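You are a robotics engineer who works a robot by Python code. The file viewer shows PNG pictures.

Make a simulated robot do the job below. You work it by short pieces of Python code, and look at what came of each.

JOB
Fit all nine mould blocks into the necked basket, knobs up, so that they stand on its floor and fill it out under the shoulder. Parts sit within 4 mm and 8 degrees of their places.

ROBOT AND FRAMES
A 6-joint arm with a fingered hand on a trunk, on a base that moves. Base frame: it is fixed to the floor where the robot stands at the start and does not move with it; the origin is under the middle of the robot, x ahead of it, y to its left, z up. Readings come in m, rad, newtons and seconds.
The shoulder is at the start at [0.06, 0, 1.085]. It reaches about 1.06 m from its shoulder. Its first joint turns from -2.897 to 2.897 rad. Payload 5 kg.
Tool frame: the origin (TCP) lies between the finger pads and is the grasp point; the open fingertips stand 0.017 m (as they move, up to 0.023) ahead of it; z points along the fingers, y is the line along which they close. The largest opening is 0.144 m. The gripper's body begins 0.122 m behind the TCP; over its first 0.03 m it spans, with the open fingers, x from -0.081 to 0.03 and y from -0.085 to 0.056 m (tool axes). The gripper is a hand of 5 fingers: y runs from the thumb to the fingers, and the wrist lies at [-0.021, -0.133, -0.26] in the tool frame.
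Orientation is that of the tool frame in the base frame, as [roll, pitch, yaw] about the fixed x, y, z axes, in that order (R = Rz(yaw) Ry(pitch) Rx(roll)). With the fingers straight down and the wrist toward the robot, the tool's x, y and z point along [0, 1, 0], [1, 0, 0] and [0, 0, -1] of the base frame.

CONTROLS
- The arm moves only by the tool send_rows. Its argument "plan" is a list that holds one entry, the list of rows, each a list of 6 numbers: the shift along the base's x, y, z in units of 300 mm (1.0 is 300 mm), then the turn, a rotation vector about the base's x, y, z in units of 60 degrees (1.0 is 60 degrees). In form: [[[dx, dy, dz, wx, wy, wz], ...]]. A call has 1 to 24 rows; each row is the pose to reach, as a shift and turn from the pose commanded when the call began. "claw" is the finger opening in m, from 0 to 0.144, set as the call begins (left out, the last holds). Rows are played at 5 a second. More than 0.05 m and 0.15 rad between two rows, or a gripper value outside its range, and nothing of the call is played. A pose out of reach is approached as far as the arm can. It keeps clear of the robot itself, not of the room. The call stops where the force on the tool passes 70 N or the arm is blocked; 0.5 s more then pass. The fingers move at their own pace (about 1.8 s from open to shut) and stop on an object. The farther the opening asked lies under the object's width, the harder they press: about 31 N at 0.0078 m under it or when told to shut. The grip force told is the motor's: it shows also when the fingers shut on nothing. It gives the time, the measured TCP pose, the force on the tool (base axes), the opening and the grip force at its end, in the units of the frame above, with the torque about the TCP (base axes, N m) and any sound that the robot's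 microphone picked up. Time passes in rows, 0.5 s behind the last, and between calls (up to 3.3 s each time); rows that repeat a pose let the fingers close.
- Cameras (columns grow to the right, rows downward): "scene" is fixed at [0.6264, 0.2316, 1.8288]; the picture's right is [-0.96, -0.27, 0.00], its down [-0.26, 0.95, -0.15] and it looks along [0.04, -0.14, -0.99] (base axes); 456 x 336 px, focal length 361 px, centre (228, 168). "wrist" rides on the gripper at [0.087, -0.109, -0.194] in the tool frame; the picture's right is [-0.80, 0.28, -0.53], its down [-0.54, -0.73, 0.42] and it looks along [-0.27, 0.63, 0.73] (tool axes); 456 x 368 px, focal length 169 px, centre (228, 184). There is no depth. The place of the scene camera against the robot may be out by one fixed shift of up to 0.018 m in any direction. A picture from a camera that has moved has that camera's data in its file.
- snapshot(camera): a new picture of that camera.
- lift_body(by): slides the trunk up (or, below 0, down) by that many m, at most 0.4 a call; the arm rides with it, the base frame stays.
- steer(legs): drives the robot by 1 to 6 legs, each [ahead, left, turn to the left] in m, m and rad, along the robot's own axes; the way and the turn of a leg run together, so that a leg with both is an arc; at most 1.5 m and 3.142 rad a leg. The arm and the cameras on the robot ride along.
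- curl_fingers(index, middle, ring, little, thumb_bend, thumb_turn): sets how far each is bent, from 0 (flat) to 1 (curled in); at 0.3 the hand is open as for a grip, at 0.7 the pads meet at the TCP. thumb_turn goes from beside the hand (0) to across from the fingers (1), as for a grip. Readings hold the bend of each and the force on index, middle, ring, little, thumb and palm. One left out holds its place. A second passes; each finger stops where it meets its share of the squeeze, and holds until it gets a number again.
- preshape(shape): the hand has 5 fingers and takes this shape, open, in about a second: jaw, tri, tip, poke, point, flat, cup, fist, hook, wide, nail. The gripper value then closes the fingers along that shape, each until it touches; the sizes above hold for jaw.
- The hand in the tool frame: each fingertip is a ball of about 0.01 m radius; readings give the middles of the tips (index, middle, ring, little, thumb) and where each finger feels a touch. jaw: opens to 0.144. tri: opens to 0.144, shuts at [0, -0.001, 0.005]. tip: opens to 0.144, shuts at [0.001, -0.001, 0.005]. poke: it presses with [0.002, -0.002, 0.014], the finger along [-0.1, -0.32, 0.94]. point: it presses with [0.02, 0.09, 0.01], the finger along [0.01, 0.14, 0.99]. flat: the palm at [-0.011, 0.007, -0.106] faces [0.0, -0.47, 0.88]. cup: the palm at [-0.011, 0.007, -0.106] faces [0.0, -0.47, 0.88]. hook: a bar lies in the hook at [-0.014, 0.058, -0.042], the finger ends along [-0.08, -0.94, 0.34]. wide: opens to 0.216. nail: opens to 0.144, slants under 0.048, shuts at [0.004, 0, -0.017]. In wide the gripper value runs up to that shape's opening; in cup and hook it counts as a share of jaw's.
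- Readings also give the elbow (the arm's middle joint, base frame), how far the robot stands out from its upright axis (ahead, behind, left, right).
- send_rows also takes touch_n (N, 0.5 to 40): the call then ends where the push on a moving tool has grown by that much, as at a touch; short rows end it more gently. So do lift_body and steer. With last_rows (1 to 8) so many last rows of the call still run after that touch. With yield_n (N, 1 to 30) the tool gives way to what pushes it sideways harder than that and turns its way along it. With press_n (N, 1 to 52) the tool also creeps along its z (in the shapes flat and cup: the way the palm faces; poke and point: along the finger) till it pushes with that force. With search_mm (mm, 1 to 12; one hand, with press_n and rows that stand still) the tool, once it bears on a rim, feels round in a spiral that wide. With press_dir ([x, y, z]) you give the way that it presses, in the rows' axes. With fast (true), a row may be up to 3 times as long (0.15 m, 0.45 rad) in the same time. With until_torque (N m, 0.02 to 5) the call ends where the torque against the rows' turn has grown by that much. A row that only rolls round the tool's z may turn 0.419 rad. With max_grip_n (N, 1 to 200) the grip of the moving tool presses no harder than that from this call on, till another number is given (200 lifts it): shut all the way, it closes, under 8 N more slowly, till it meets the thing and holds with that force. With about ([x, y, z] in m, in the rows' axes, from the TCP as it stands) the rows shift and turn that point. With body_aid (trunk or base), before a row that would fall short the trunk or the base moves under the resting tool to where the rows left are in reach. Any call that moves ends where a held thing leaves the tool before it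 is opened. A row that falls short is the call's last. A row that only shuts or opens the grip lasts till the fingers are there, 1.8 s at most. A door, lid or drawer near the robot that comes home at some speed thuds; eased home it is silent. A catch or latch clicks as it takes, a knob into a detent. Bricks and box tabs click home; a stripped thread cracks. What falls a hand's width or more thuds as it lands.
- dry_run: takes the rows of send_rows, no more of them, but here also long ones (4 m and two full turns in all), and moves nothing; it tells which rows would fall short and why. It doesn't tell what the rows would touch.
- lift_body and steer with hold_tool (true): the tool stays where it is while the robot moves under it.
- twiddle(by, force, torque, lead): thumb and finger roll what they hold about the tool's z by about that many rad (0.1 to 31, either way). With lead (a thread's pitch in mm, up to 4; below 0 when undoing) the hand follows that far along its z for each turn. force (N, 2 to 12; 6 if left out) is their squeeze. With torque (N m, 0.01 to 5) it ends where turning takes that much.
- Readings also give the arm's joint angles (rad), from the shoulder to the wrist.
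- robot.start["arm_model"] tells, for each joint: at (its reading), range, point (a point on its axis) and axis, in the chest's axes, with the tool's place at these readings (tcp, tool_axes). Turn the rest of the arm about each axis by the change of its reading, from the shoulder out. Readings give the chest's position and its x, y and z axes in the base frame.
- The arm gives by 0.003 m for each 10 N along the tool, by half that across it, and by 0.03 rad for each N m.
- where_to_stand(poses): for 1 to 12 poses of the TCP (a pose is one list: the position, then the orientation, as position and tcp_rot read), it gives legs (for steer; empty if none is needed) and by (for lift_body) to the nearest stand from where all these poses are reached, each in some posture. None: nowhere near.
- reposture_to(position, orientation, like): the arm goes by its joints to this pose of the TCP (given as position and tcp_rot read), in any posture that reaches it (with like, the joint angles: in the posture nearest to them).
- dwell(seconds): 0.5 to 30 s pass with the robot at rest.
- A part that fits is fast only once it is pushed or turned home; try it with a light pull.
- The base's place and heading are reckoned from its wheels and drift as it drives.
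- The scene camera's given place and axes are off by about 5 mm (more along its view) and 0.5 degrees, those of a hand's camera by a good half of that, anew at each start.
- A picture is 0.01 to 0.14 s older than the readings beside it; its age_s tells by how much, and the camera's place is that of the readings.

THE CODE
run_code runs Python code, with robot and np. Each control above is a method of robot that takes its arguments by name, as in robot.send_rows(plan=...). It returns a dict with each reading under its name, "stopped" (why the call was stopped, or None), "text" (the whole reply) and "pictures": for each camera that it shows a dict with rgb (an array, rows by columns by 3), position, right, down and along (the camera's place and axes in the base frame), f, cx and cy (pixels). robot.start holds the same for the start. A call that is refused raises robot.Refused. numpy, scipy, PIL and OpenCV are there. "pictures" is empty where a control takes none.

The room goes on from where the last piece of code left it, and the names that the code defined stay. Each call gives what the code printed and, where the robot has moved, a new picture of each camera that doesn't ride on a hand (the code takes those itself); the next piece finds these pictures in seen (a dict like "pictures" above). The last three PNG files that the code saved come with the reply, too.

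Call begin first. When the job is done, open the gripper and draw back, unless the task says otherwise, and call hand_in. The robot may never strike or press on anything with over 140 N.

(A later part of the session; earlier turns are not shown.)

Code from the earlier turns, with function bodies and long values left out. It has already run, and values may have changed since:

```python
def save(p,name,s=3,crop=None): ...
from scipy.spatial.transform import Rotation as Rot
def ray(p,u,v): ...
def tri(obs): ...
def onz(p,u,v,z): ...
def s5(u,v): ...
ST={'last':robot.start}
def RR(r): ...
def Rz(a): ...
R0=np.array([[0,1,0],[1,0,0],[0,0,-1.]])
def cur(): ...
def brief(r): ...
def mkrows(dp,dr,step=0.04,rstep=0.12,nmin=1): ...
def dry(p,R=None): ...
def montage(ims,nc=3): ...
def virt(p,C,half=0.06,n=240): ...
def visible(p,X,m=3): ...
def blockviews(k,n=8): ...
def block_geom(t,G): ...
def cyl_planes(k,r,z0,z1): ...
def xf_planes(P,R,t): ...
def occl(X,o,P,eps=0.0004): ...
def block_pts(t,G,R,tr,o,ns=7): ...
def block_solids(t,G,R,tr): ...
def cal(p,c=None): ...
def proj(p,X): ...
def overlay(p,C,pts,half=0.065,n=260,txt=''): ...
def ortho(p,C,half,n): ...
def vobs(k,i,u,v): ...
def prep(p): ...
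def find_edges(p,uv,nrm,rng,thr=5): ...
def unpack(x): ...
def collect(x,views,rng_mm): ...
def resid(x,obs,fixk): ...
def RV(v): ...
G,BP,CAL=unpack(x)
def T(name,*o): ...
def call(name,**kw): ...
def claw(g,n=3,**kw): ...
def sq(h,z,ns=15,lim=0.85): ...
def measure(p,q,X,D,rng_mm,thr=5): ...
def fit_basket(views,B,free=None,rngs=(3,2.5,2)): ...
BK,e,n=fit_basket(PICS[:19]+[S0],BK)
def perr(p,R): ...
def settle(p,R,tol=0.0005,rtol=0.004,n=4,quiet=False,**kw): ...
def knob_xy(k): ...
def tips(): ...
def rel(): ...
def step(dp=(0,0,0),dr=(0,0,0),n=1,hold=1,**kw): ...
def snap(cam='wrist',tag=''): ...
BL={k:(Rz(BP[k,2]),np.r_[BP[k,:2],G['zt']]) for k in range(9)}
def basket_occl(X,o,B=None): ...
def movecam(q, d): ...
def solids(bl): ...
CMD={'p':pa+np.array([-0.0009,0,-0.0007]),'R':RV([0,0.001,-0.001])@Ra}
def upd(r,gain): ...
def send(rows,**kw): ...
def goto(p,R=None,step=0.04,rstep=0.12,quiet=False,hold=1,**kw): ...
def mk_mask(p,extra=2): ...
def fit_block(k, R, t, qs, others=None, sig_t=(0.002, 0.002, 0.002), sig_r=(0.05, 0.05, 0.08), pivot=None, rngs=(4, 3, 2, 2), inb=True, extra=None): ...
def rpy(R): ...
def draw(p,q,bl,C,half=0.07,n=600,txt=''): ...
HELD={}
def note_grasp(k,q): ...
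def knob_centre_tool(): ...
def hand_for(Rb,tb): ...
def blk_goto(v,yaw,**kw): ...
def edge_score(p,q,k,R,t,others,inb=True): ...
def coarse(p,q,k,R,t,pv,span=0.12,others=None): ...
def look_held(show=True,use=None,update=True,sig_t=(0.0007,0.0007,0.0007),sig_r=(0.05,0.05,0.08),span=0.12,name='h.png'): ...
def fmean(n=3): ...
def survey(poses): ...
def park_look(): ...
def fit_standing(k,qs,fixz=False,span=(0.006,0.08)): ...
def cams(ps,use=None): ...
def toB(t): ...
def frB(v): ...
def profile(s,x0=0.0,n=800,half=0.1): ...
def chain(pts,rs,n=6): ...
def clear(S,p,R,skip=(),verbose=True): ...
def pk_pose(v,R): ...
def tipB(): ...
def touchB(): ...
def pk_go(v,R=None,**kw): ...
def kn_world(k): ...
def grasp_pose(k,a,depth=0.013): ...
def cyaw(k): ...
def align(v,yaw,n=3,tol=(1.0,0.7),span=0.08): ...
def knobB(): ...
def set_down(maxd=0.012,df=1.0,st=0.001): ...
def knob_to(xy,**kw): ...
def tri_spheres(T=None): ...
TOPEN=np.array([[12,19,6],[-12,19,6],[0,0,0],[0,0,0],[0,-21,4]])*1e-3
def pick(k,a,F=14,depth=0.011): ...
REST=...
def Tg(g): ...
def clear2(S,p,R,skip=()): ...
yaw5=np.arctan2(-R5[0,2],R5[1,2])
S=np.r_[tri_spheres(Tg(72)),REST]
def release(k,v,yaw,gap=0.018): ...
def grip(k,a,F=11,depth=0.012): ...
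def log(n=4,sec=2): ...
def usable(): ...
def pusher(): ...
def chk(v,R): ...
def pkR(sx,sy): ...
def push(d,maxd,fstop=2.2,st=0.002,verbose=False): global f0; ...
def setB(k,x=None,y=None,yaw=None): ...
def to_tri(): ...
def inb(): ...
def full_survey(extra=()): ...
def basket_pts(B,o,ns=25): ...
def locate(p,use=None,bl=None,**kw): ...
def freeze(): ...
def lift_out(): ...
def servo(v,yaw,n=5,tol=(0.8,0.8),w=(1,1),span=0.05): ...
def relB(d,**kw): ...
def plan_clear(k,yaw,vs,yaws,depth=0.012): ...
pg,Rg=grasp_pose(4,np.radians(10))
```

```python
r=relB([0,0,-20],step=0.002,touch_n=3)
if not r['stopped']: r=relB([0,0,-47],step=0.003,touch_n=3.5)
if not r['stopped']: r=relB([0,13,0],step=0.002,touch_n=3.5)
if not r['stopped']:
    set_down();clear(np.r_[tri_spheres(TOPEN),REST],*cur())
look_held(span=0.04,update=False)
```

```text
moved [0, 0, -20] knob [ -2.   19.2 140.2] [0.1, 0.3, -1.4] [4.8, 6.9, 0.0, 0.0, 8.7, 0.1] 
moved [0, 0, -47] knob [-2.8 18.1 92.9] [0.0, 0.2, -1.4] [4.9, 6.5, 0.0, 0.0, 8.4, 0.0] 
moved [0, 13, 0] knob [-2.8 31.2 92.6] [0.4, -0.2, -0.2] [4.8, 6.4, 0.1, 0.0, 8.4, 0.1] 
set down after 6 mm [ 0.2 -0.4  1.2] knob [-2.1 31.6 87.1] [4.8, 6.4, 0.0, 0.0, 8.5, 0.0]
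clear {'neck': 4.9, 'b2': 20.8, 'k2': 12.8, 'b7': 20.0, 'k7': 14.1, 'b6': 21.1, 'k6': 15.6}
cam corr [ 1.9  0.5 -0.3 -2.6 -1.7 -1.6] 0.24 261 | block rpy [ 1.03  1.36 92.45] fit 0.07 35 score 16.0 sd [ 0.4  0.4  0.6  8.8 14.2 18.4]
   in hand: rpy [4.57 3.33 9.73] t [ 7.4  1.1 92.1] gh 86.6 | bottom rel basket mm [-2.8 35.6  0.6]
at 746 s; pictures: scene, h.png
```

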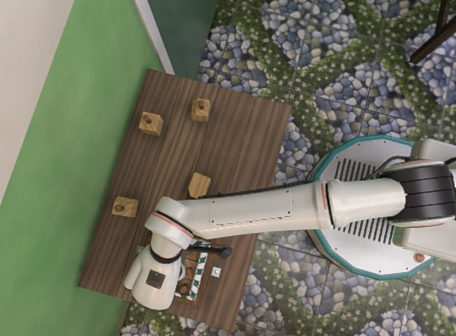

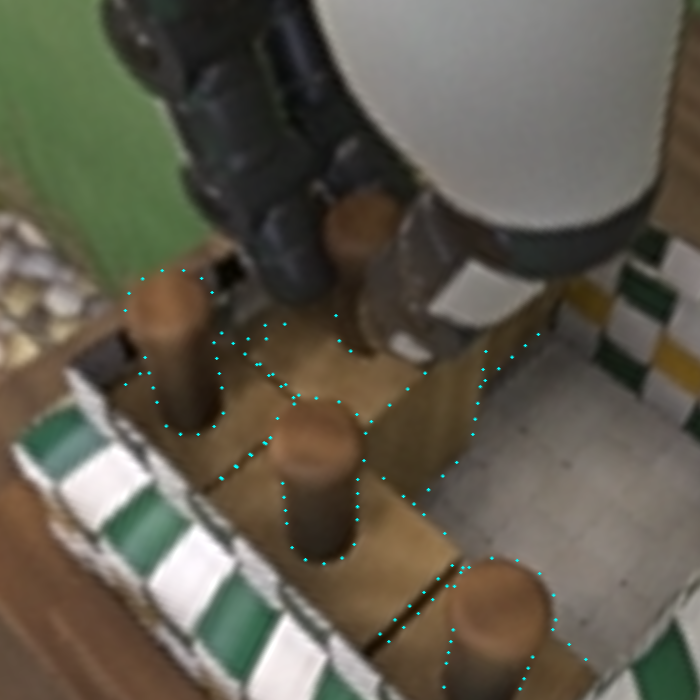

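```python
if release(4,(-1.5,37),np.pi/2,gap=0.016):
    goto(np.r_[CMD['p'][:2],1.0],quiet=True)
    goto([0.70,0.10,0.99],R0,quiet=True)
    ps=survey([([0.70,0.06,0.96],0.0),([0.66,0.12,0.96],-0.6)]);goto([0.6,-0.05,1.0],R0,quiet=True);ps.append(snap('scene'))
    qs=cams(ps);fit_standing(4,qs[-1:],fixz=True)
    G0=dict(G)
    R,t,e,n,sd=fit_block(5,*BL[5],qs,{},(0.01,0.01,0.0005),(0.005,0.005,0.2));print(R,t,e,n)
    save(montage([draw(p,q,BL,t+R[:,2]*0.04,0.09,600) for p,q in qs],3),'m.png',1)
R5,t5=BL[5]
for th in(25,30,35,42):
    Rg=Rz(yaw5)@RV([-np.radians(th),0,0])@R0;pg=t5+R5@[0,-0.006,0.025]-Rg@[0,0,0.005]
    print(th,clear2(S,pg,Rg),dry(pg,Rg)[:21])
    Rh=Rg.T@R5;th_=Rg.T@(t5-pg)
    for xy,ya in(([0.72,0.2],0.2),([0.70,0.22],0.0),([0.70,0.2],0.4)):
        Rp_=Rz(ya)@Rh.T;pp=np.r_[xy,G['zt']]-Rp_@th_
        print('   ',xy,ya,clear2(S,pp,Rp_,skip=(5,)),dry(pp,Rp_)[:90].replace('\n',' '))
```

```text
released 0.0154 [0.0, 0.1, 0.0, 0.1, 0.0, 0.0] [-0.7, -0.1, -0.5]
4 E rel [-2.3 36.8 -0. ] yaw 91.7 fit 0.17 90 sd [ 0.26  0.16  0.01 12.13]
[[ 0.9922  0.008   0.1243]
 [-0.1238 -0.046   0.9912]
 [ 0.0137 -0.9989 -0.0446]] [0.728  0.1454 0.8262] 0.20195457638537662 315
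25 {'b5': 12.1, 'table': 14.5, 'basket': 55.1} every row is in reach
    [0.72, 0.2] 0.2 {'table': -3.7, 'basket': 91.8} every row is in reach fingertips at the last pose, as now bent (base frame): [[0.739, 0.20
    [0.7, 0.22] 0.0 {'table': -3.7, 'basket': 81.0} every row is in reach fingertips at the last pose, as now bent (base frame): [[0.72, 0.222
    [0.7, 0.2] 0.4 {'b1': 19.2, 'table': -3.7, 'basket': 83.0} every row is in reach fingertips at the last pose, as now bent (base frame): [[0.718, 0.20
30 {'b5': 12.1, 'k3': 20.7, 'table': 13.6, 'basket': 40.3} every row is in reach
    [0.72, 0.2] 0.2 {'table': 4.2, 'basket': 90.9} every row is in reach fingertips at the last pose, as now bent (base frame): [[0.739, 0.20
    [0.7, 0.22] 0.0 {'table': 4.2, 'basket': 80.1} every row is in reach fingertips at the last pose, as now bent (base frame): [[0.72, 0.223
    [0.7, 0.2] 0.4 {'b1': 21.7, 'table': 4.2, 'basket': 82.2} every row is in reach fingertips at the last pose, as now bent (base frame): [[0.718, 0.21
35 {'neck': 19.4, 'b5': 12.1, 'k3': 12.9, 'k6': 12.8, 'table': 12.8, 'basket': 24.7} every row is in reach
    [0.72, 0.2] 0.2 {'table': 9.1, 'basket': 90.1} every row is in reach fingertips at the last pose, as now bent (base frame): [[0.739, 0.20
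    [0.7, 0.22] 0.0 {'table': 9.1, 'basket': 79.2} every row is in reach fingertips at the last pose, as now bent (base frame): [[0.72, 0.224
    [0.7, 0.2] 0.4 {'table': 9.1, 'basket': 81.4} every row is in reach fingertips at the last pose, as now bent (base frame): [[0.717, 0.21
42 {'neck': 0.1, 'b7': 18.5, 'k7': 24.0, 'b5': 12.1, 'b3': 11.4, 'k3': 11.8, 'b6': 11.3, 'k6': 0.9, 'table': 11.7, 'basket': 1.5} every row is in reach
    [0.72, 0.2] 0.2 {'table': 9.9, 'basket': 89.1} every row is in reach fingertips at the last pose, as now bent (base frame): [[0.738, 0.20
    [0.7, 0.22] 0.0 {'table': 9.9, 'basket': 78.2} every row is in reach fingertips at the last pose, as now bent (base frame): [[0.72, 0.225
    [0.7, 0.2] 0.4 {'table': 9.9, 'basket': 80.5} every row is in reach fingertips at the last pose, as now bent (base frame): [[0.717, 0.21
at 760 s; pictures: scene, m.png
```

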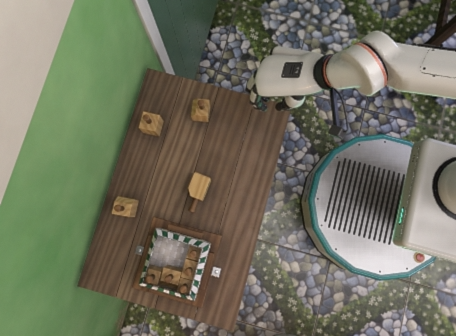

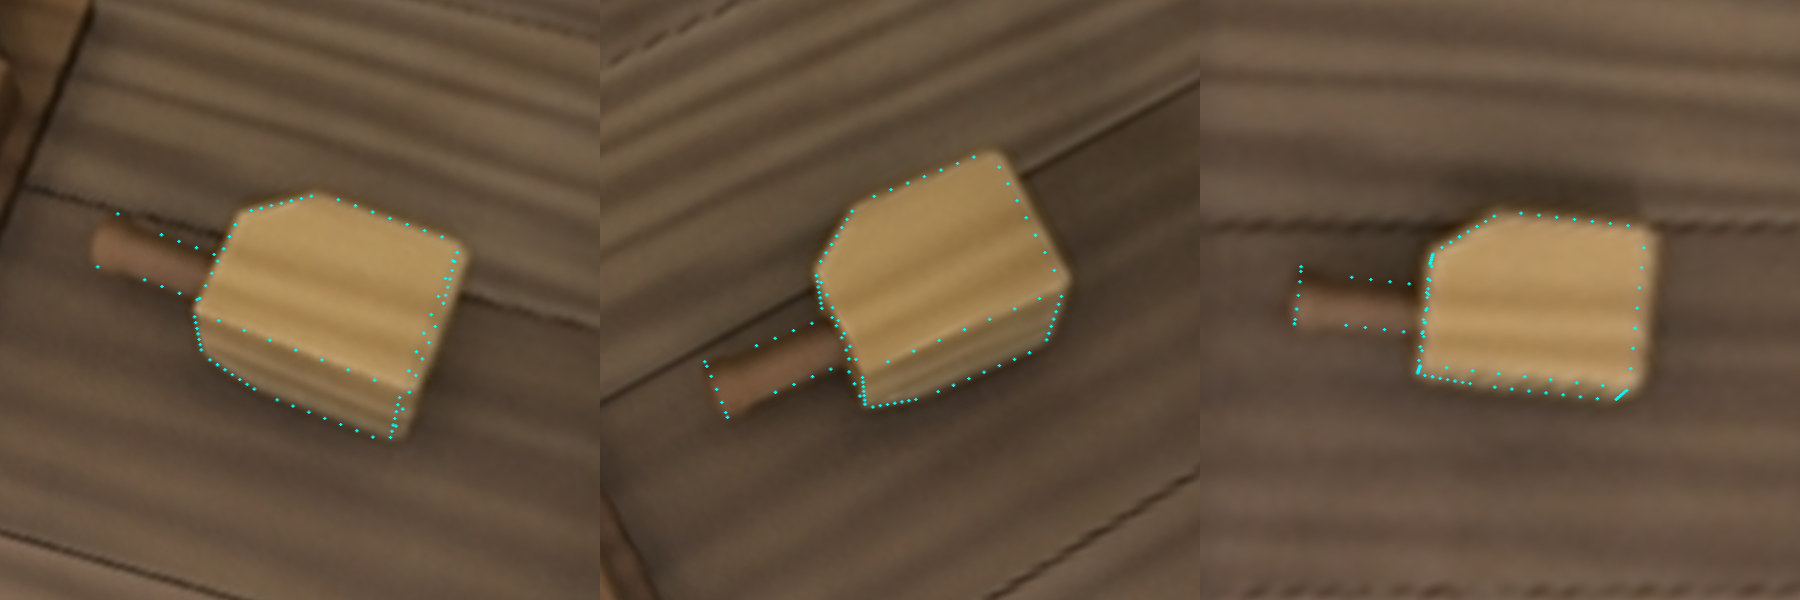

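```python
Rg=Rz(yaw5)@RV([-np.radians(35),0,0])@R0;pg=t5+R5@[0,-0.006,0.026]-Rg@[0,0,0.005]
claw(0.072,5)
goto([0.72,0.12,1.02],R0,quiet=True)
print(dry(pg+[0,0,0.12],Rg)[:100])
goto(pg+[0,0,0.12],Rg,rstep=0.08)
goto(pg+[0,0,0.05],Rg,step=0.01,touch_n=4)
r=goto(pg,Rg,step=0.004,touch_n=4)
p=snap();q=cal(p);s=snap('scene')
save(np.hstack([overlay(q,t5+R5[:,2]*0.03,tips()[[0,1,4]],0.09,600),virt(cal(s),np.array([0.68,0.28,0.88]),0.18,600)['rgb']]),'m.png',1)
print(((tips()[[0,1,4]]-t5)@R5*1e3).round(1))
```

```text
every row is in reach
fingertips at the last pose, as now bent (base frame): [[0.777, 0.179, 0.94], 
t=766.0 pos [0.7307 0.1751 0.9551] rot [3.139 0.611 1.46 ] F [-0.5, -0.6, 0.9] T [-0.01, -0.01, 0.03] gap 0.0701 gf 0.1 ff [0.1, 0.1, 0.0, 0.0, 0.0, 0.0] stop None
t=769.4 pos [0.7331 0.1761 0.8829] rot [3.139 0.611 1.461] F [-0.2, -0.1, -0.7] T [0.0, 0.0, -0.01] gap 0.0701 gf 0.0 ff [0.1, 0.0, 0.0, 0.0, 0.0, 0.0] stop None
t=772.5 pos [0.7315 0.1732 0.8332] rot [3.139 0.611 1.461] F [1.0, 0.4, -0.2] T [-0.01, 0.01, 0.0] gap 0.0701 gf 0.0 ff [0.0, 0.1, 0.0, 0.1, 0.1, 0.0] stop None
[[ 46.8   4.   34.6]
 [ 46.3 -11.   14.5]
 [-47.   -4.9  25.1]]
at 773 s; pictures: scene, m.png
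```

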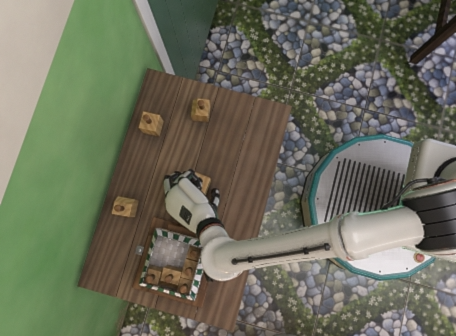

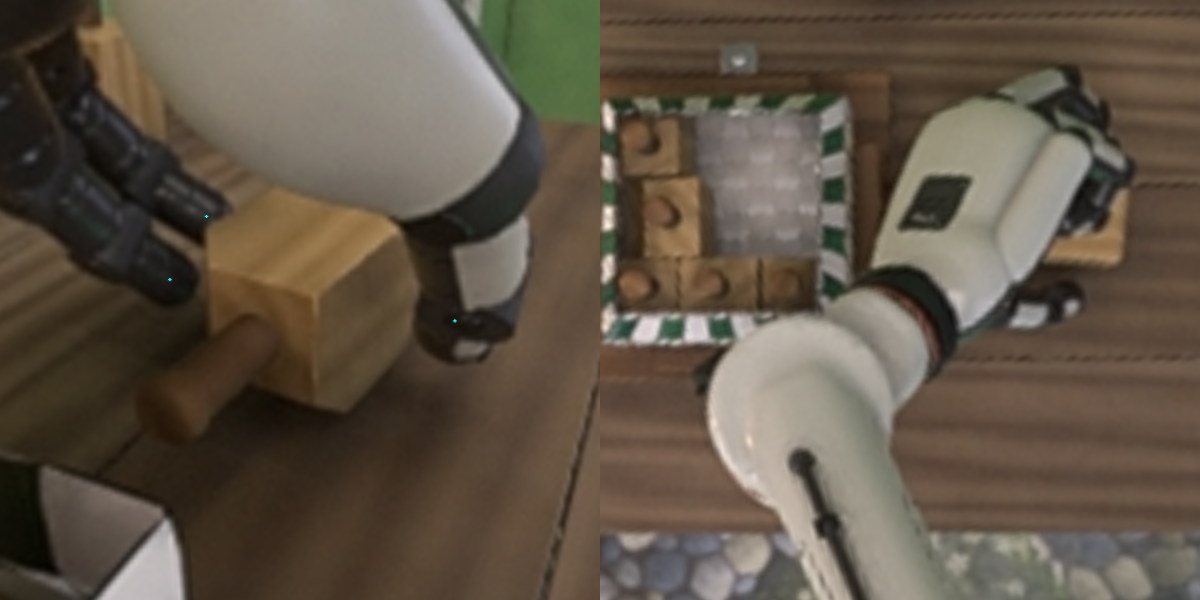

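```python
r=claw(0.0,20,max_grip_n=14);brief(r);print(r['touch'])
r=call('dwell',seconds=1);brief(r)
p=snap();q=cal(p);BL[5]=(R5,t5);note_grasp(5,q)
if min(np.array(r['finger forces'])[[0,1,4]])>1.5:
    r=goto(CMD['p']+[0,0,0.01],step=0.002)
    r=goto(CMD['p']+[0,-0.02,0.11],step=0.01)
    Rp_=Rz(0.1)@HELD['R'].T;pp=np.array([0.71,0.2,G['zt']])-Rp_@HELD['t']
    print(pp,dry(pp+[0,0,0.15],Rp_)[:300])
```

```text
t=777.5 pos [0.7316 0.1732 0.8331] rot [3.14  0.61  1.464] F [-0.7, 0.1, -0.3] T [-0.01, -0.03, 0.01] gap 0.0424 gf 13.6 ff [6.1, 7.5, 0.0, 0.0, 13.6, 0.0] stop None
[[0.0123, 0.0231, 0.005], [-0.0112, 0.0224, 0.0058], None, None, [0.0003, -0.0259, 0.0042]]
t=778.5 pos [0.7316 0.1732 0.8331] rot [3.14  0.61  1.464] F [0.5, -0.1, 0.7] T [-0.01, -0.01, 0.01] gap 0.0424 gf 14.3 ff [6.1, 7.7, 0.1, 0.1, 13.6, 0.1] stop None
t=780.2 pos [0.732  0.1743 0.8438] rot [3.14  0.61  1.464] F [-0.3, -0.2, -0.5] T [0.04, 0.05, 0.01] gap 0.0424 gf 14.1 ff [6.0, 7.6, 0.1, 0.0, 13.5, 0.1] stop None
t=782.9 pos [0.7301 0.1558 0.9533] rot [-3.136  0.612  1.466] F [0.0, 0.3, -1.0] T [0.02, -0.01, 0.02] gap 0.0421 gf 13.4 ff [6.2, 8.2, 0.1, 0.1, 14.2, 0.0] stop None
[0.7112 0.1915 0.8319] every row is in reach
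fingertips at the last pose, as now bent (base frame): [[0.741, 0.204, 0.99], [0.742, 0.191, 0.969], [0.715, 0.094, 1.007], [0.715, 0.078, 0.997], [0.678, 0.19, 0.98]]
at 783 s; pictures: scene
```

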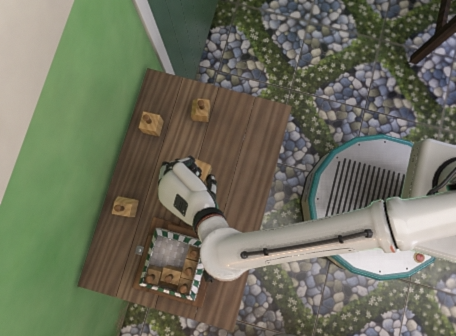

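```python
r=goto(pp+[0,0,0.15],Rp_,rstep=0.08)
print(dry(pp,Rp_)[:100]);print(clear2(np.r_[tri_spheres(Tg(66)),REST],pp,Rp_))
r=goto(pp+[0,0,0.04],Rp_,step=0.01,touch_n=5)
p=snap();q=cal(p);s=snap('scene');qs=[(p,q),(s,cal(s))]
Rw=q['tR']@HELD['R'];tw=q['tR']@HELD['t']+q['tp']
Rn,tn,e,n,sd=fit_block(5,Rw,tw,qs,{},(0.002,)*3,(0.05,)*3,pivot=[0,0,0.025]);print(rpy(Rn),tn,e,n,rpy(Rw),tw)
save(np.hstack([draw(a,b,{5:(Rn,tn)},tn+[0,0,0.04],0.1,600) for a,b in qs]),'m.png',1)
```

```text
t=787.5 pos [0.7108 0.1907 0.9836] rot [ 3.136 -0.959  1.675] F [0.5, -0.3, -1.5] T [0.02, 0.0, 0.01] gap 0.0398 gf 14.1 ff [6.0, 7.0, 0.0, 0.1, 13.1, 0.1] stop None
every row is in reach
fingertips at the last pose, as now bent (base frame): [[0.74, 0.206, 0.838], 
{'table': 8.8, 'basket': 93.5}
t=792.3 pos [0.7115 0.1914 0.8715] rot [ 3.135 -0.961  1.677] F [-0.7, -0.2, -0.4] T [0.01, 0.0, -0.03] gap 0.0398 gf 14.1 ff [6.4, 6.9, 0.0, 0.1, 13.3, 0.0] stop None
[ 1.86 -0.01  5.66] [0.7097 0.2016 0.844 ] 0.2055119427933504 208 [0.01 0.04 5.85] [0.7103 0.1999 0.8441]
at 792 s; pictures: scene, m.png
```

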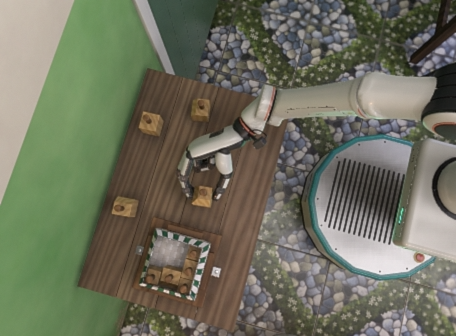

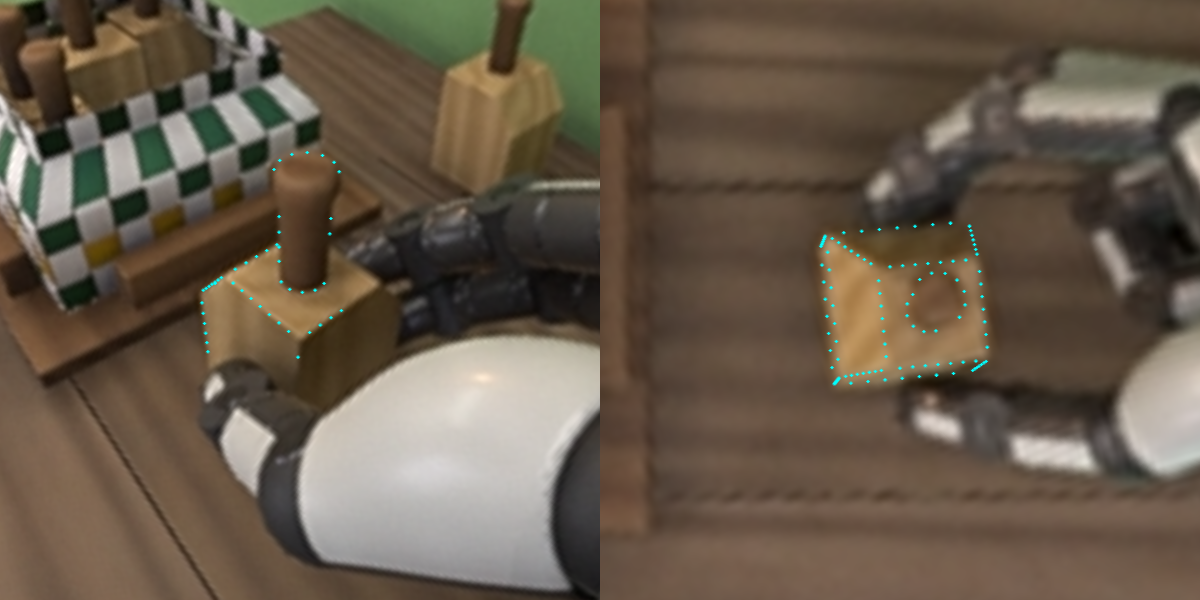

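```python
r=goto(pp+[0,0,0.006],Rp_,step=0.003,touch_n=4)
set_down(0.014)
print(ST['last']['position'],ST['last']['touch'])
r=claw(0.072,8);brief(r)
if max(r['finger forces'])<1:
    HELD.clear();BL[5]=(Rz(0.1),np.array([0.71,0.2015,G['zt']]))
    r=goto(CMD['p']+[0,0,0.008],step=0.002,touch_n=3)
    r=goto(CMD['p']+[0.004,-0.04,0.04],step=0.005,touch_n=4)
    r=goto(CMD['p']+[0,0,0.12],step=0.02)
    print(dry([0.70,0.10,1.0],R0)[:200])
```

```text
t=795.3 pos [0.711  0.1926 0.8384] rot [ 3.135 -0.961  1.677] F [0.0, 0.3, -1.1] T [-0.03, 0.02, 0.01] gap 0.0402 gf 13.3 ff [6.7, 7.2, 0.1, 0.1, 13.9, 0.0] stop None
set down after 5 mm [-0.1 -0.   1.3] knob [ -18.7 -192.1    9.9] [5.9, 7.1, 0.1, 0.0, 13.5, 0.0]
[0.7116, 0.1907, 0.8323] [[0.0119, 0.0216, 0.0053], [-0.0123, 0.0215, 0.0064], None, None, [0.0006, -0.0262, 0.0046]]
t=804.9 pos [0.7116 0.1906 0.8322] rot [ 3.137 -0.962  1.676] F [0.2, 0.5, 0.1] T [-0.01, 0.02, 0.01] gap 0.0722 gf 0.1 ff [0.1, 0.0, 0.0, 0.1, 0.0, 0.0] stop None
t=806.3 pos [0.71   0.1911 0.8404] rot [ 3.137 -0.962  1.676] F [0.6, 0.8, -0.8] T [-0.02, 0.02, -0.04] gap 0.0722 gf 0.1 ff [0.0, 0.0, 0.0, 0.0, 0.1, 0.0] stop None
t=809.7 pos [0.7157 0.1513 0.8802] rot [ 3.137 -0.962  1.676] F [0.1, -0.7, 1.6] T [0.03, 0.01, 0.01] gap 0.0722 gf 0.0 ff [0.0, 0.1, 0.0, 0.0, 0.1, 0.1] stop None
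t=811.4 pos [0.7154 0.1532 1.0014] rot [ 3.137 -0.961  1.673] F [-0.6, 0.5, 0.9] T [-0.03, -0.02, 0.04] gap 0.0722 gf 0.1 ff [0.1, 0.0, 0.0, 0.0, 0.1, 0.1] stop None
every row is in reach
fingertips at the last pose, as now bent (base frame): [[0.746, 0.111, 0.994], [0.746, 0.087, 0.995], [0.69, 0.063, 1.078], [0.688, 0.047, 1.088], [0.652, 0.098, 0.996]]
at 811 s; pictures: scene
```

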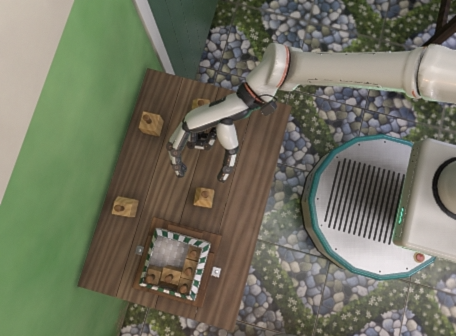

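```python
goto([0.70,0.10,1.0],R0,quiet=True,rstep=0.08);claw(0.036,4)
ps=survey([([0.68,0.10,0.96],0.0),([0.64,0.16,0.96],-0.6)]);goto([0.6,0.0,1.0],R0,quiet=True);ps.append(snap('scene'))
qs=cams(ps,use=[0,1,8]);fit_standing(5,qs,fixz=True)
plan_clear(5,-np.pi/2,[(26,-26),(33,-33),(38,-38)],[-30,-40,-50])
if grip(5,np.radians(52),F=13) and freeze() and lift_out():
    look_held()
    p_,R_=hand_for(Rz(BK['yaw']-np.pi/2),frB([0.026,-0.026,0.118]));t=dry(p_,R_);print(t[:200])
    if t.startswith('every'):
        blk_goto([26,-26,118],-np.pi/2,step=0.02,rstep=0.1)
        blk_goto([26,-26,108],-np.pi/2,step=0.01,quiet=True)
        servo(np.array([26,-26,108]),-np.pi/2,tol=(2,1),span=0.08)
        for v in([26,-26,0],[34,-34,0],[38,-38,0]):
            p_,R_=hand_for(Rz(BK['yaw']-np.pi/2),frB(np.array(v)*1e-3));print(v,clear(np.r_[tri_spheres(TOPEN),REST],p_,R_,verbose=False),dry(p_,R_)[:21])
```

```text
5 K rel [ -24.4 -187.8  -15.5] yaw 5.4 fit 0.16 438 sd [0.07 0.06 0.01 3.42]
-30 [('neck', 11.7), ('neck', 6.1), ('neck', 2.7)]
-40 [('k4', 9.1), ('neck', 6.1), ('neck', 2.7)]
-50 [('k4', 5.0), ('neck', 6.1), ('neck', 2.7)]
pre-grasp cam corr [ 0.1 -0.6  0.6  1.1 -3.   0.3] 0.24 470
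t=827.6 pos [0.7024 0.1923 0.8964] rot [-3.138  0.002  2.479] F [-0.5, 0.3, -0.1] T [-0.02, 0.03, 0.0] gap 0.0364 gf 0.2 ff [0.0, 0.1, 0.0, 0.1, 0.0, 0.1] stop None
t=832.8 pos [0.7025 0.1923 0.8967] rot [-3.14   0.004  2.479] F [-0.4, -0.2, -0.8] T [0.03, -0.02, 0.03] gap 0.0047 gf 12.7 ff [7.1, 7.4, 0.0, 0.1, 10.1, 0.0] stop None
[[0.0055, 0.0052, 0.006], [-0.006, 0.0049, 0.0045], None, None, [0.0, -0.0056, 0.0035]] [-0.0001  0.0012  0.0047]
frozen 12.4 [7.1, 7.4, 0.1, 0.1, 10.1, 0.1] [0.012, 0.0096, 0.005] [-0.0118, 0.0094, 0.0055] [0.0, -0.0147, 0.0027]
lifted [7.2 7.4 9.9] [[0.0057, 0.0051, 0.0055], [-0.0065, 0.0052, 0.0049], None, None, [0.0004, -0.0067, 0.0033]]
cam corr [ 0.5 -1.5 -2.  -2.5 -0.2 -0.7] 0.19 513 | block rpy [-1.4   3.27  8.55] fit 0.13 77 score 25.6 sd [0.5 0.4 0.6 4.9 5.4 7.9]
   in hand: rpy [ -0.95   3.26 -43.16] t [ 2.4  8.6 92. ] gh 87.5 | bottom rel basket mm [ -28.4 -189.6  121.2]
every row is in reach
fingertips at the last pose, as now bent (base frame): [[0.766, 0.373, 1.024], [0.748, 0.358, 1.025], [0.718, 0.358, 1.123], [0.704, 0.349, 1.128], [0.741, 0.383, 1.026]]
t=843.3 pos [0.7498 0.375  1.0283] rot [3.089 0.028 0.756] F [-0.2, 0.2, -0.9] T [0.0, -0.01, -0.01] gap 0.0123 gf 11.6 ff [7.2, 7.6, 0.0, 0.1, 9.8, 0.1] stop None
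cam corr [-0.3 -1.2 -0.4 -1.5  0.2 -0.2] 0.22 431 | block rpy [ -0.85   0.5  -90.97] fit 0.12 81 score 20.8 sd [0.4 0.4 0.5 5.3 5.6 6.5]
   in hand: rpy [ -1.79   3.87 -44.09] t [ 4.   2.6 91.7] gh 87.0 | bottom rel basket mm [ 23.2 -22.5 108.8]
cam corr [-0.1 -0.2 -0.9 -0.3  1.1 -0.4] 0.22 426 | block rpy [  0.44   0.06 -90.18] fit 0.12 74 score 20.6 sd [0.5 0.6 0.9 5.5 6.1 7.3]
   in hand: rpy [ -1.52   3.9  -44.07] t [ 2.   4.2 90.6] gh 86.5 | bottom rel basket mm [ 26.4 -26.  108.2]
ok [ 0.4 -0.   0.2] [-0.1  0.4  0.2]
[26, -26, 0] {'neck': 11.0, 'k6': 18.7, 'b4': 15.5, 'k4': 3.7} every row is in reach
[34, -34, 0] {'neck': 4.1, 'b4': 20.9, 'k4': 11.0} every row is in reach
[38, -38, 0] {'neck': 1.3, 'b4': 24.1, 'k4': 15.4} every row is in reach
at 845 s; pictures: scene, h.png
```

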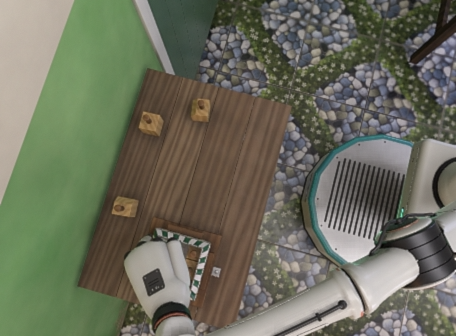

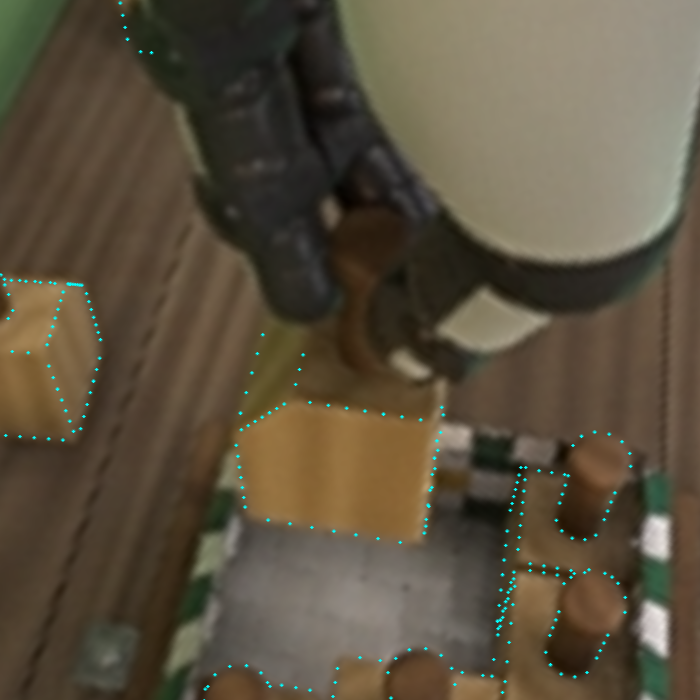

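```python
r=relB([2,-2,-30],step=0.005)
if not r['stopped']: r=relB([0,0,-73],step=0.004,touch_n=4)
if not r['stopped']: r=relB([5,-5,0],step=0.002)
if not r['stopped']:
    set_down();clear(np.r_[tri_spheres(TOPEN),REST],*cur())
    if release(5,(33,-33),-np.pi/2,gap=0.016):
        s=park_look();fit_standing(5,[(s,cal(s))],fixz=True);fit_standing(4,[(s,cal(s))],fixz=True)
        save(draw(s,cal(s),BL,frB([0,0,0.06]),0.1,600),'m.png',1)
```

```text
moved [2, -2, -30] knob [ 22.2 -20.9 163.8] [-0.4, 0.1, -0.4] [7.4, 7.5, 0.0, 0.1, 9.8, 0.0] 
moved [0, 0, -73] knob [ 22.6 -21.1  91.2] [-0.4, -0.4, -1.3] [7.3, 7.5, 0.0, 0.1, 9.6, 0.1] 
moved [5, -5, 0] knob [ 27.3 -26.9  91.2] [-0.7, 0.2, -0.9] [7.2, 7.5, 0.0, 0.0, 9.7, 0.0] 
set down after 6 mm [-0.  -0.3  3.3] knob [ 26.8 -27.1  85. ] [7.3, 8.1, 0.0, 0.0, 9.9, 0.1]
clear {'neck': 5.9, 'k6': 22.6, 'b4': 20.3, 'k4': 9.9}
released 0.0144 [0.1, 0.0, 0.1, 0.0, 0.0, 0.0] [-0.2, -0.2, -0.3]
5 K rel [ 32.8 -34.5  -0. ] yaw -89.7 fit 0.12 111 sd [ 0.17  0.17  0.01 11.68]
4 E rel [-2.4 36.8 -0. ] yaw 91.7 fit 0.18 91 sd [ 0.26  0.17  0.01 12.37]
at 868 s; pictures: scene, m.png
```

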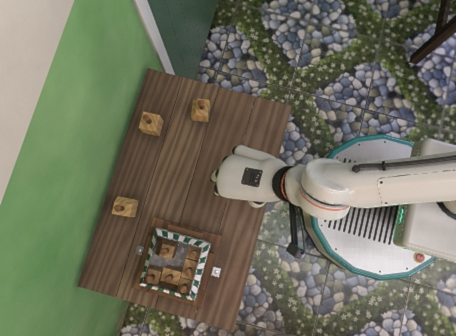

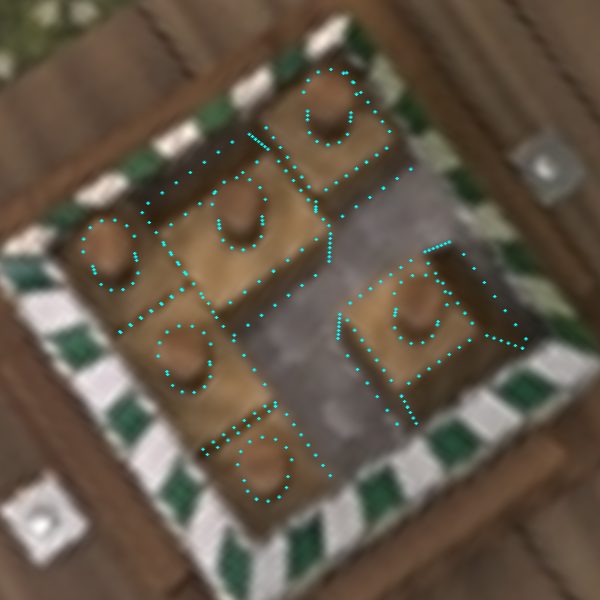

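```python
pusher()
chk([-9,-15,28],pkR(0,0));chk([-10,-34,22],pkR(0,0));chk([-10,-34,22],pkR(1,0));chk([-6,-3,28],pkR(0,1));chk([-3,-3,28],pkR(0,0));chk([-1,17,28],pkR(0,1));chk([12,-36,20],pkR(1,0));chk([42,5,28],pkR(0,-1));chk([42,-17,28],pkR(0,-1))
```

```text
[0.68, 0.0, 0.0, 0.0, 0.74, 0.06] [0.0095, 0.0138, 0.0057]
[-9, -15, 28] {'floor': 19.0, 'k2': 18.5, 'k7': 21.1, 'b3': 9.9, 'k3': 18.0, 'b6': 8.2, 'k6': 13.3, 'b4': 18.5, 'k4': 13.8, 'b5': 4.4, 'k5': 16.6} every row is in reach fingertips at the 
[-10, -34, 22] {'neck': 13.0, 'floor': 13.0, 'b3': 6.2, 'k3': 5.7, 'b6': 10.5, 'k6': 10.5, 'k4': 13.0, 'b5': 5.5, 'k5': 16.5} every row is in reach fingertips at the 
[-10, -34, 22] {'neck': 13.1, 'floor': 12.9, 'b3': 3.0, 'k3': -0.5, 'b6': 7.9, 'k6': 7.9, 'k4': 13.3, 'b5': 7.0, 'k5': 19.2} every row is in reach fingertips at the 
[-6, -3, 28] {'floor': 18.9, 'k2': 19.4, 'k7': 22.3, 'b3': 17.0, 'k3': 19.0, 'b6': 11.2, 'k6': 13.5, 'b4': 8.3, 'k4': 17.1, 'b5': 2.3, 'k5': 18.0} every row is in reach fingertips at the 
[-3, -3, 28] {'floor': 19.0, 'k2': 13.9, 'k7': 17.5, 'b3': 21.5, 'k3': 22.3, 'b6': 14.2, 'k6': 14.4, 'b4': 6.7, 'k4': 14.3, 'b5': 0.4, 'k5': 17.5} every row is in reach fingertips at the 
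[-1, 17, 28] {'floor': 18.9, 'b2': 15.0, 'k2': 17.3, 'b7': 18.1, 'k7': 19.6, 'k3': 19.1, 'b6': 16.1, 'k6': 15.9, 'b4': -11.5, 'k4': -1.1, 'b5': 14.0, 'k5': 17.7} every row is in reach fingertips at the 
[12, -36, 20] {'neck': 11.0, 'floor': 10.9, 'k2': 21.7, 'b3': 23.8, 'k3': 14.4, 'k6': 5.6, 'k4': 14.4, 'b5': -15.0, 'k5': -0.7} every row is in reach fingertips at the 
[42, 5, 28] {'neck': 5.4, 'floor': 19.1, 'b2': 7.8, 'k2': 10.6, 'k7': 14.5, 'k3': 24.7, 'k6': 21.3, 'b4': 11.9, 'k4': 15.1, 'b5': 5.9, 'k5': 19.5} every row is in reach fingertips at the 
[42, -17, 28] {'neck': 5.4, 'floor': 19.1, 'k2': 10.3, 'k7': 20.4, 'k3': 22.1, 'k6': 14.6, 'b4': 24.7, 'k4': 13.3, 'b5': -16.1, 'k5': -1.1} every row is in reach fingertips at the
at 880 s; pictures: scene
```

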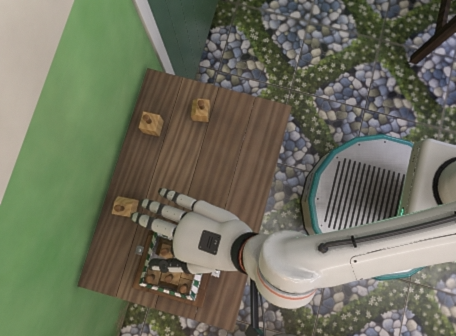

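```python
print(ST['last']['fingertips'])
Rp=pkR(0,0)
goto(pk_pose([-8,-8,135],Rp),Rp,step=0.02,quiet=True)
r=pk_go([-8,-8,28],step=0.004)
assert not r['stopped']
Rp=pkR(0,1);pk_go([-5,-2,28],rstep=0.04);push((0,1),0.026);setB(4,y=49.4,yaw=90)
Rp=pkR(0,0);pk_go([-8,-5,26],rstep=0.04);pk_go([-8,-34,24],step=0.003)
Rp=RV([0.05,0,0])@RV([0,-0.49,0])@R0;pk_go([-2,-34,22],step=0.002,rstep=0.02)
push((1,0),0.022);setB(5,x=48.5)
Rp=pkR(0,0);pk_go([2,-30,28],rstep=0.04);pk_go([2,6,28]);chk([42,6,28],pkR(0,-1))
Rp=pkR(0,-1);pk_go([42,5,28],rstep=0.03);push((0,-1),0.028);setB(5,y=-49.2)
```

```text
[[0.0095, 0.0138, 0.0057], [-0.0151, 0.1513, -0.028], [-0.0476, 0.1384, -0.0338], [-0.0783, 0.1072, -0.0506], [0.0581, 0.08, -0.067]]
pushed 22 tip [-5.1 18.3 27.3] F [ 0.3 -2.4  0.1] [2.8, 0.1, 0.0, 0.1, 0.0, 0.0] touch [-6.  26.4 28.3] None [0.1, 0.0, 0.0, 0.2, 0.2, 0.3, 0.2, 0.1, 0.1, 0.3, 2.8]
pushed 18 tip [ 13.4 -34.4  20.8] F [-4.4  0.2  0.8] [5.1, 0.0, 0.0, 0.0, 0.0, 0.1] touch [ 25.8 -33.7  44.5] None [0.2, 0.1, 0.2, 0.2, 0.2, 0.3, 1.1, 0.1, 5.1]
[42, 6, 28] {'neck': 10.8, 'floor': 19.2, 'b2': 7.9, 'k2': 9.9, 'k7': 14.6, 'k6': 22.6, 'b4': 14.3, 'k4': 13.4, 'b5': 6.0, 'k5': 16.1} every row is in reach fingertips at the 
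pushed 28 tip [ 54.3 -12.1  30.1] F [-3.6 -1.8 -1.1] [4.3, 0.0, 0.0, 0.1, 0.0, 0.1] touch [ 59.8 -11.3  61.7] None [0.0, 0.0, 0.3, 0.1, 0.0, 0.2, 0.1, 0.2, 0.0, 0.3, 0.2, 0.1, 2.2, 4.3]
at 946 s; pictures: scene
```

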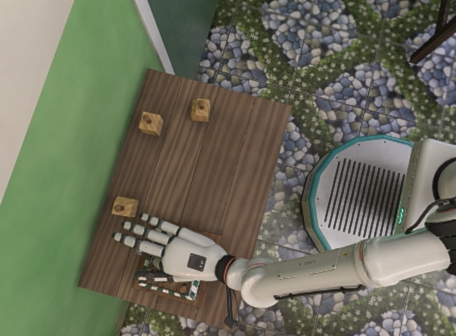

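```python
r=ST['last'];print(r['bend'],r['fingertips'][0],r['finger forces'],tipB(),CMD['p'],r['position'],r['tcp_rot'],Rot.from_matrix(CMD['R']).as_euler('xyz'),Rot.from_matrix(Rp).as_euler('xyz'))
r=call('dwell',seconds=1.5);print(r['bend'],r['fingertips'][0],r['finger forces'],tipB(),r['mean force'])
p=snap();save(virt(cal(p),frB([0.02,-0.01,0.06]),0.09,700),'m.png',1)
```

```text
[0.5, 0.0, 0.0, 0.0, 0.74, 0.06] [0.0256, 0.0349, 0.0109] [2.3, 0.0, 0.0, 0.0, 0.0, 0.0] [56.5811 -0.7183 30.6321] [0.7542 0.3628 0.8473] [0.7526, 0.3622, 0.8468] [2.702, 0.045, 1.57] [2.7014 0.0439 1.5688] [2.7016 0.05   1.5708]
[0.47, 0.0, 0.0, 0.0, 0.74, 0.06] [0.0321, 0.0378, 0.01] [2.6, 0.0, 0.0, 0.0, 0.1, 0.0] [58.8577  5.8551 32.4862] [-2.03, -1.02, -0.96]
at 948 s; pictures: scene, m.png
```

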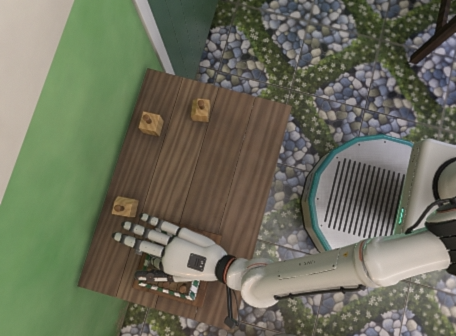

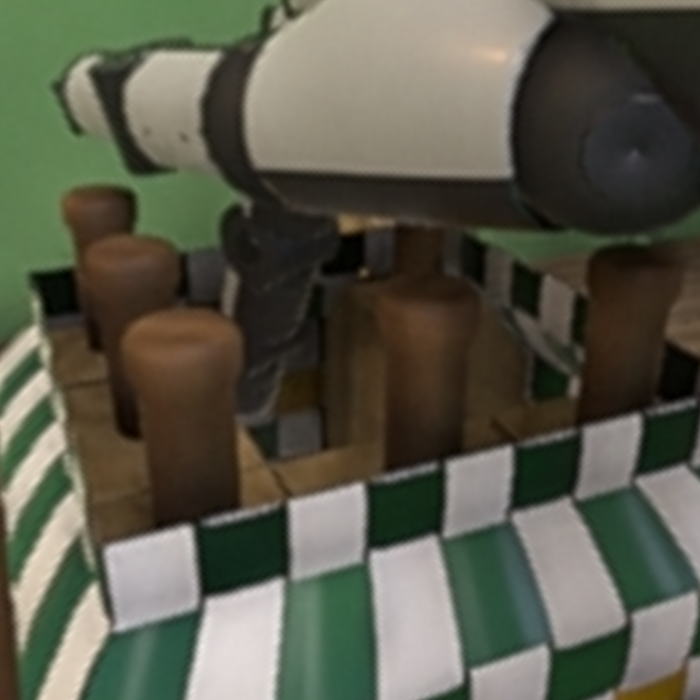

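```python
r=goto(CMD['p']+[-0.008,0.002,0.002],step=0.003,quiet=True);print(r['bend'][0],r['fingertips'][0],r['finger forces'],tipB())
r=call('curl_fingers',index=0.68);print(r['bend'][0],r['fingertips'][0],r['finger forces'],tipB())
for i in range(4):
    r=call('dwell',seconds=1.0);print(r['bend'][0],r['fingertips'][0],r['finger forces'],tipB(),r['mean force'])
```

```text
0.44 [0.0356, 0.0414, 0.0104] [0.0, 0.0, 0.0, 0.0, 0.0, 0.0] [55.454  12.3619 34.7695]
0.54 [0.0197, 0.0255, 0.0107] [0.1, 0.0, 0.0, 0.1, 0.0, 0.1] [41.0729 -3.8091 28.3268]
0.54 [0.0139, 0.0263, 0.0118] [0.0, 0.0, 0.1, 0.1, 0.0, 0.0] [42.3324 -9.6395 27.931 ] [-0.06, -0.31, -0.01]
0.55 [0.0096, 0.0249, 0.0114] [0.1, 0.0, 0.1, 0.0, 0.1, 0.0] [ 40.7717 -13.9373  27.8937] [-0.11, 0.1, -0.24]
0.56 [0.0092, 0.0248, 0.0103] [0.1, 0.0, 0.0, 0.0, 0.0, 0.0] [ 40.2131 -14.291   28.8647] [0.23, 0.21, -0.34]
0.54 [0.0101, 0.0286, 0.0113] [0.0, 0.0, 0.1, 0.0, 0.1, 0.0] [ 44.0838 -13.381   29.528 ] [0.01, 0.16, 0.21]
at 954 s; pictures: scene
```

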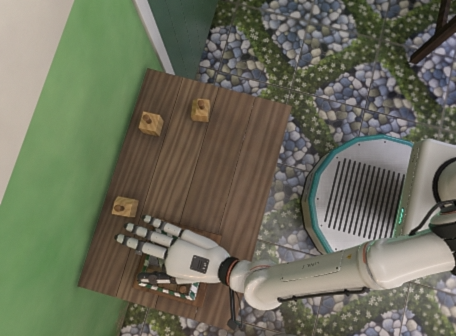

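```python
print(ST['last']['text'])
r=goto(CMD['p']+[-0.025,0.010,0.005],step=0.006,quiet=True);print(r['bend'][0],r['fingertips'][0],r['finger forces'],tipB())
r=goto(CMD['p']+[0,0,0.11],step=0.012,quiet=True);print(r['bend'][0],r['fingertips'][0],r['finger forces'],tipB())
for i in range(3):
    r=call('dwell',seconds=2.0);print(r['bend'],r['fingertips'][0],r['finger forces'],r['grasp_force'])
to_tri()
qs=full_survey()
```

```text
clock: 954.2
position: [0.7457, 0.3651, 0.8481]
tcp_rot: [2.704, 0.045, 1.57]
ft_force: [0.4, 0.2, -0.9]
mean force: [0.01, 0.16, 0.21]
wrist_torque: [-0.02, 0.01, -0.02]
finger_gap: 0.09
grasp_force: 0.2
shape: fingers
bend: [0.54, 0.0, 0.0, 0.0, 0.74, 0.06]
finger forces: [0.0, 0.0, 0.1, 0.0, 0.1, 0.0]
fingertips: [[0.0101, 0.0286, 0.0113], [-0.0151, 0.1513, -0.028], [-0.0476, 0.1384, -0.0338], [-0.0775, 0.1072, -0.0522], [0.0581, 0.08, -0.067]]
joint angles: [-0.658, 0.768, 0.0, 1.655, -2.124, 0.744, 2.129]
elbow: [0.2769, 0.1677, 1.3131]
trunk travel left (down, up): [-0.494, 0.096]
robot x, y, heading: [0.0018, 0.001, 0.0]
stands out: [0.884, 0.319, 0.477, 0.319]
chest position: [0.0024, 0.0024, 1.0847]
chest axes: [[1.0, 0.0, -0.0013], [0.0, 1.0, -0.0016], [0.0013, 0.0016, 1.0]]
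0.55 [0.0092, 0.0256, 0.0109] [0.0, 0.0, 0.0, 0.0, 0.0, 0.0] [15.621  -3.833  34.7605]
0.55 [0.0087, 0.0301, 0.011] [0.0, 0.0, 0.0, 0.1, 0.1, 0.0] [ 20.6729  -3.6952 147.0294]
[0.58, 0.0, 0.0, 0.0, 0.74, 0.06] [0.0094, 0.0257, 0.0098] [0.0, 0.1, 0.1, 0.0, 0.0, 0.0] 0.0
[0.61, 0.0, 0.0, 0.0, 0.74, 0.06] [0.0089, 0.0208, 0.0086] [0.0, 0.0, 0.0, 0.0, 0.1, 0.0] 0.1
[0.61, 0.0, 0.0, 0.0, 0.74, 0.06] [0.0089, 0.0208, 0.0086] [0.0, 0.1, 0.0, 0.0, 0.1, 0.0] 0.1
tri [0.59, 0.59, 0.95, 0.96, 0.59, 1.0]
2 K rel [49.3 49.7  0. ] yaw 0.3 fit 0.27 363 sd [0.11 0.07 0.01 5.39]
7 K rel [-48.9  48.8   0. ] yaw 89.1 fit 0.32 256 sd [0.09 0.1  0.01 7.29]
3 K rel [-49.2 -49.4  -0. ] yaw -178.5 fit 0.26 283 sd [0.07 0.08 0.01 4.88]
6 E rel [-49.5   0.9  -0. ] yaw 179.3 fit 0.31 336 sd [0.06 0.07 0.01 4.48]
4 E rel [-1.4 49.8 -0. ] yaw 90.8 fit 0.26 363 sd [0.07 0.07 0.01 4.52]
5 K rel [ 49.4 -48.5  -0. ] yaw -89.6 fit 0.19 442 sd [0.09 0.09 0.01 4.88]
at 980 s; pictures: scene, m.png
```

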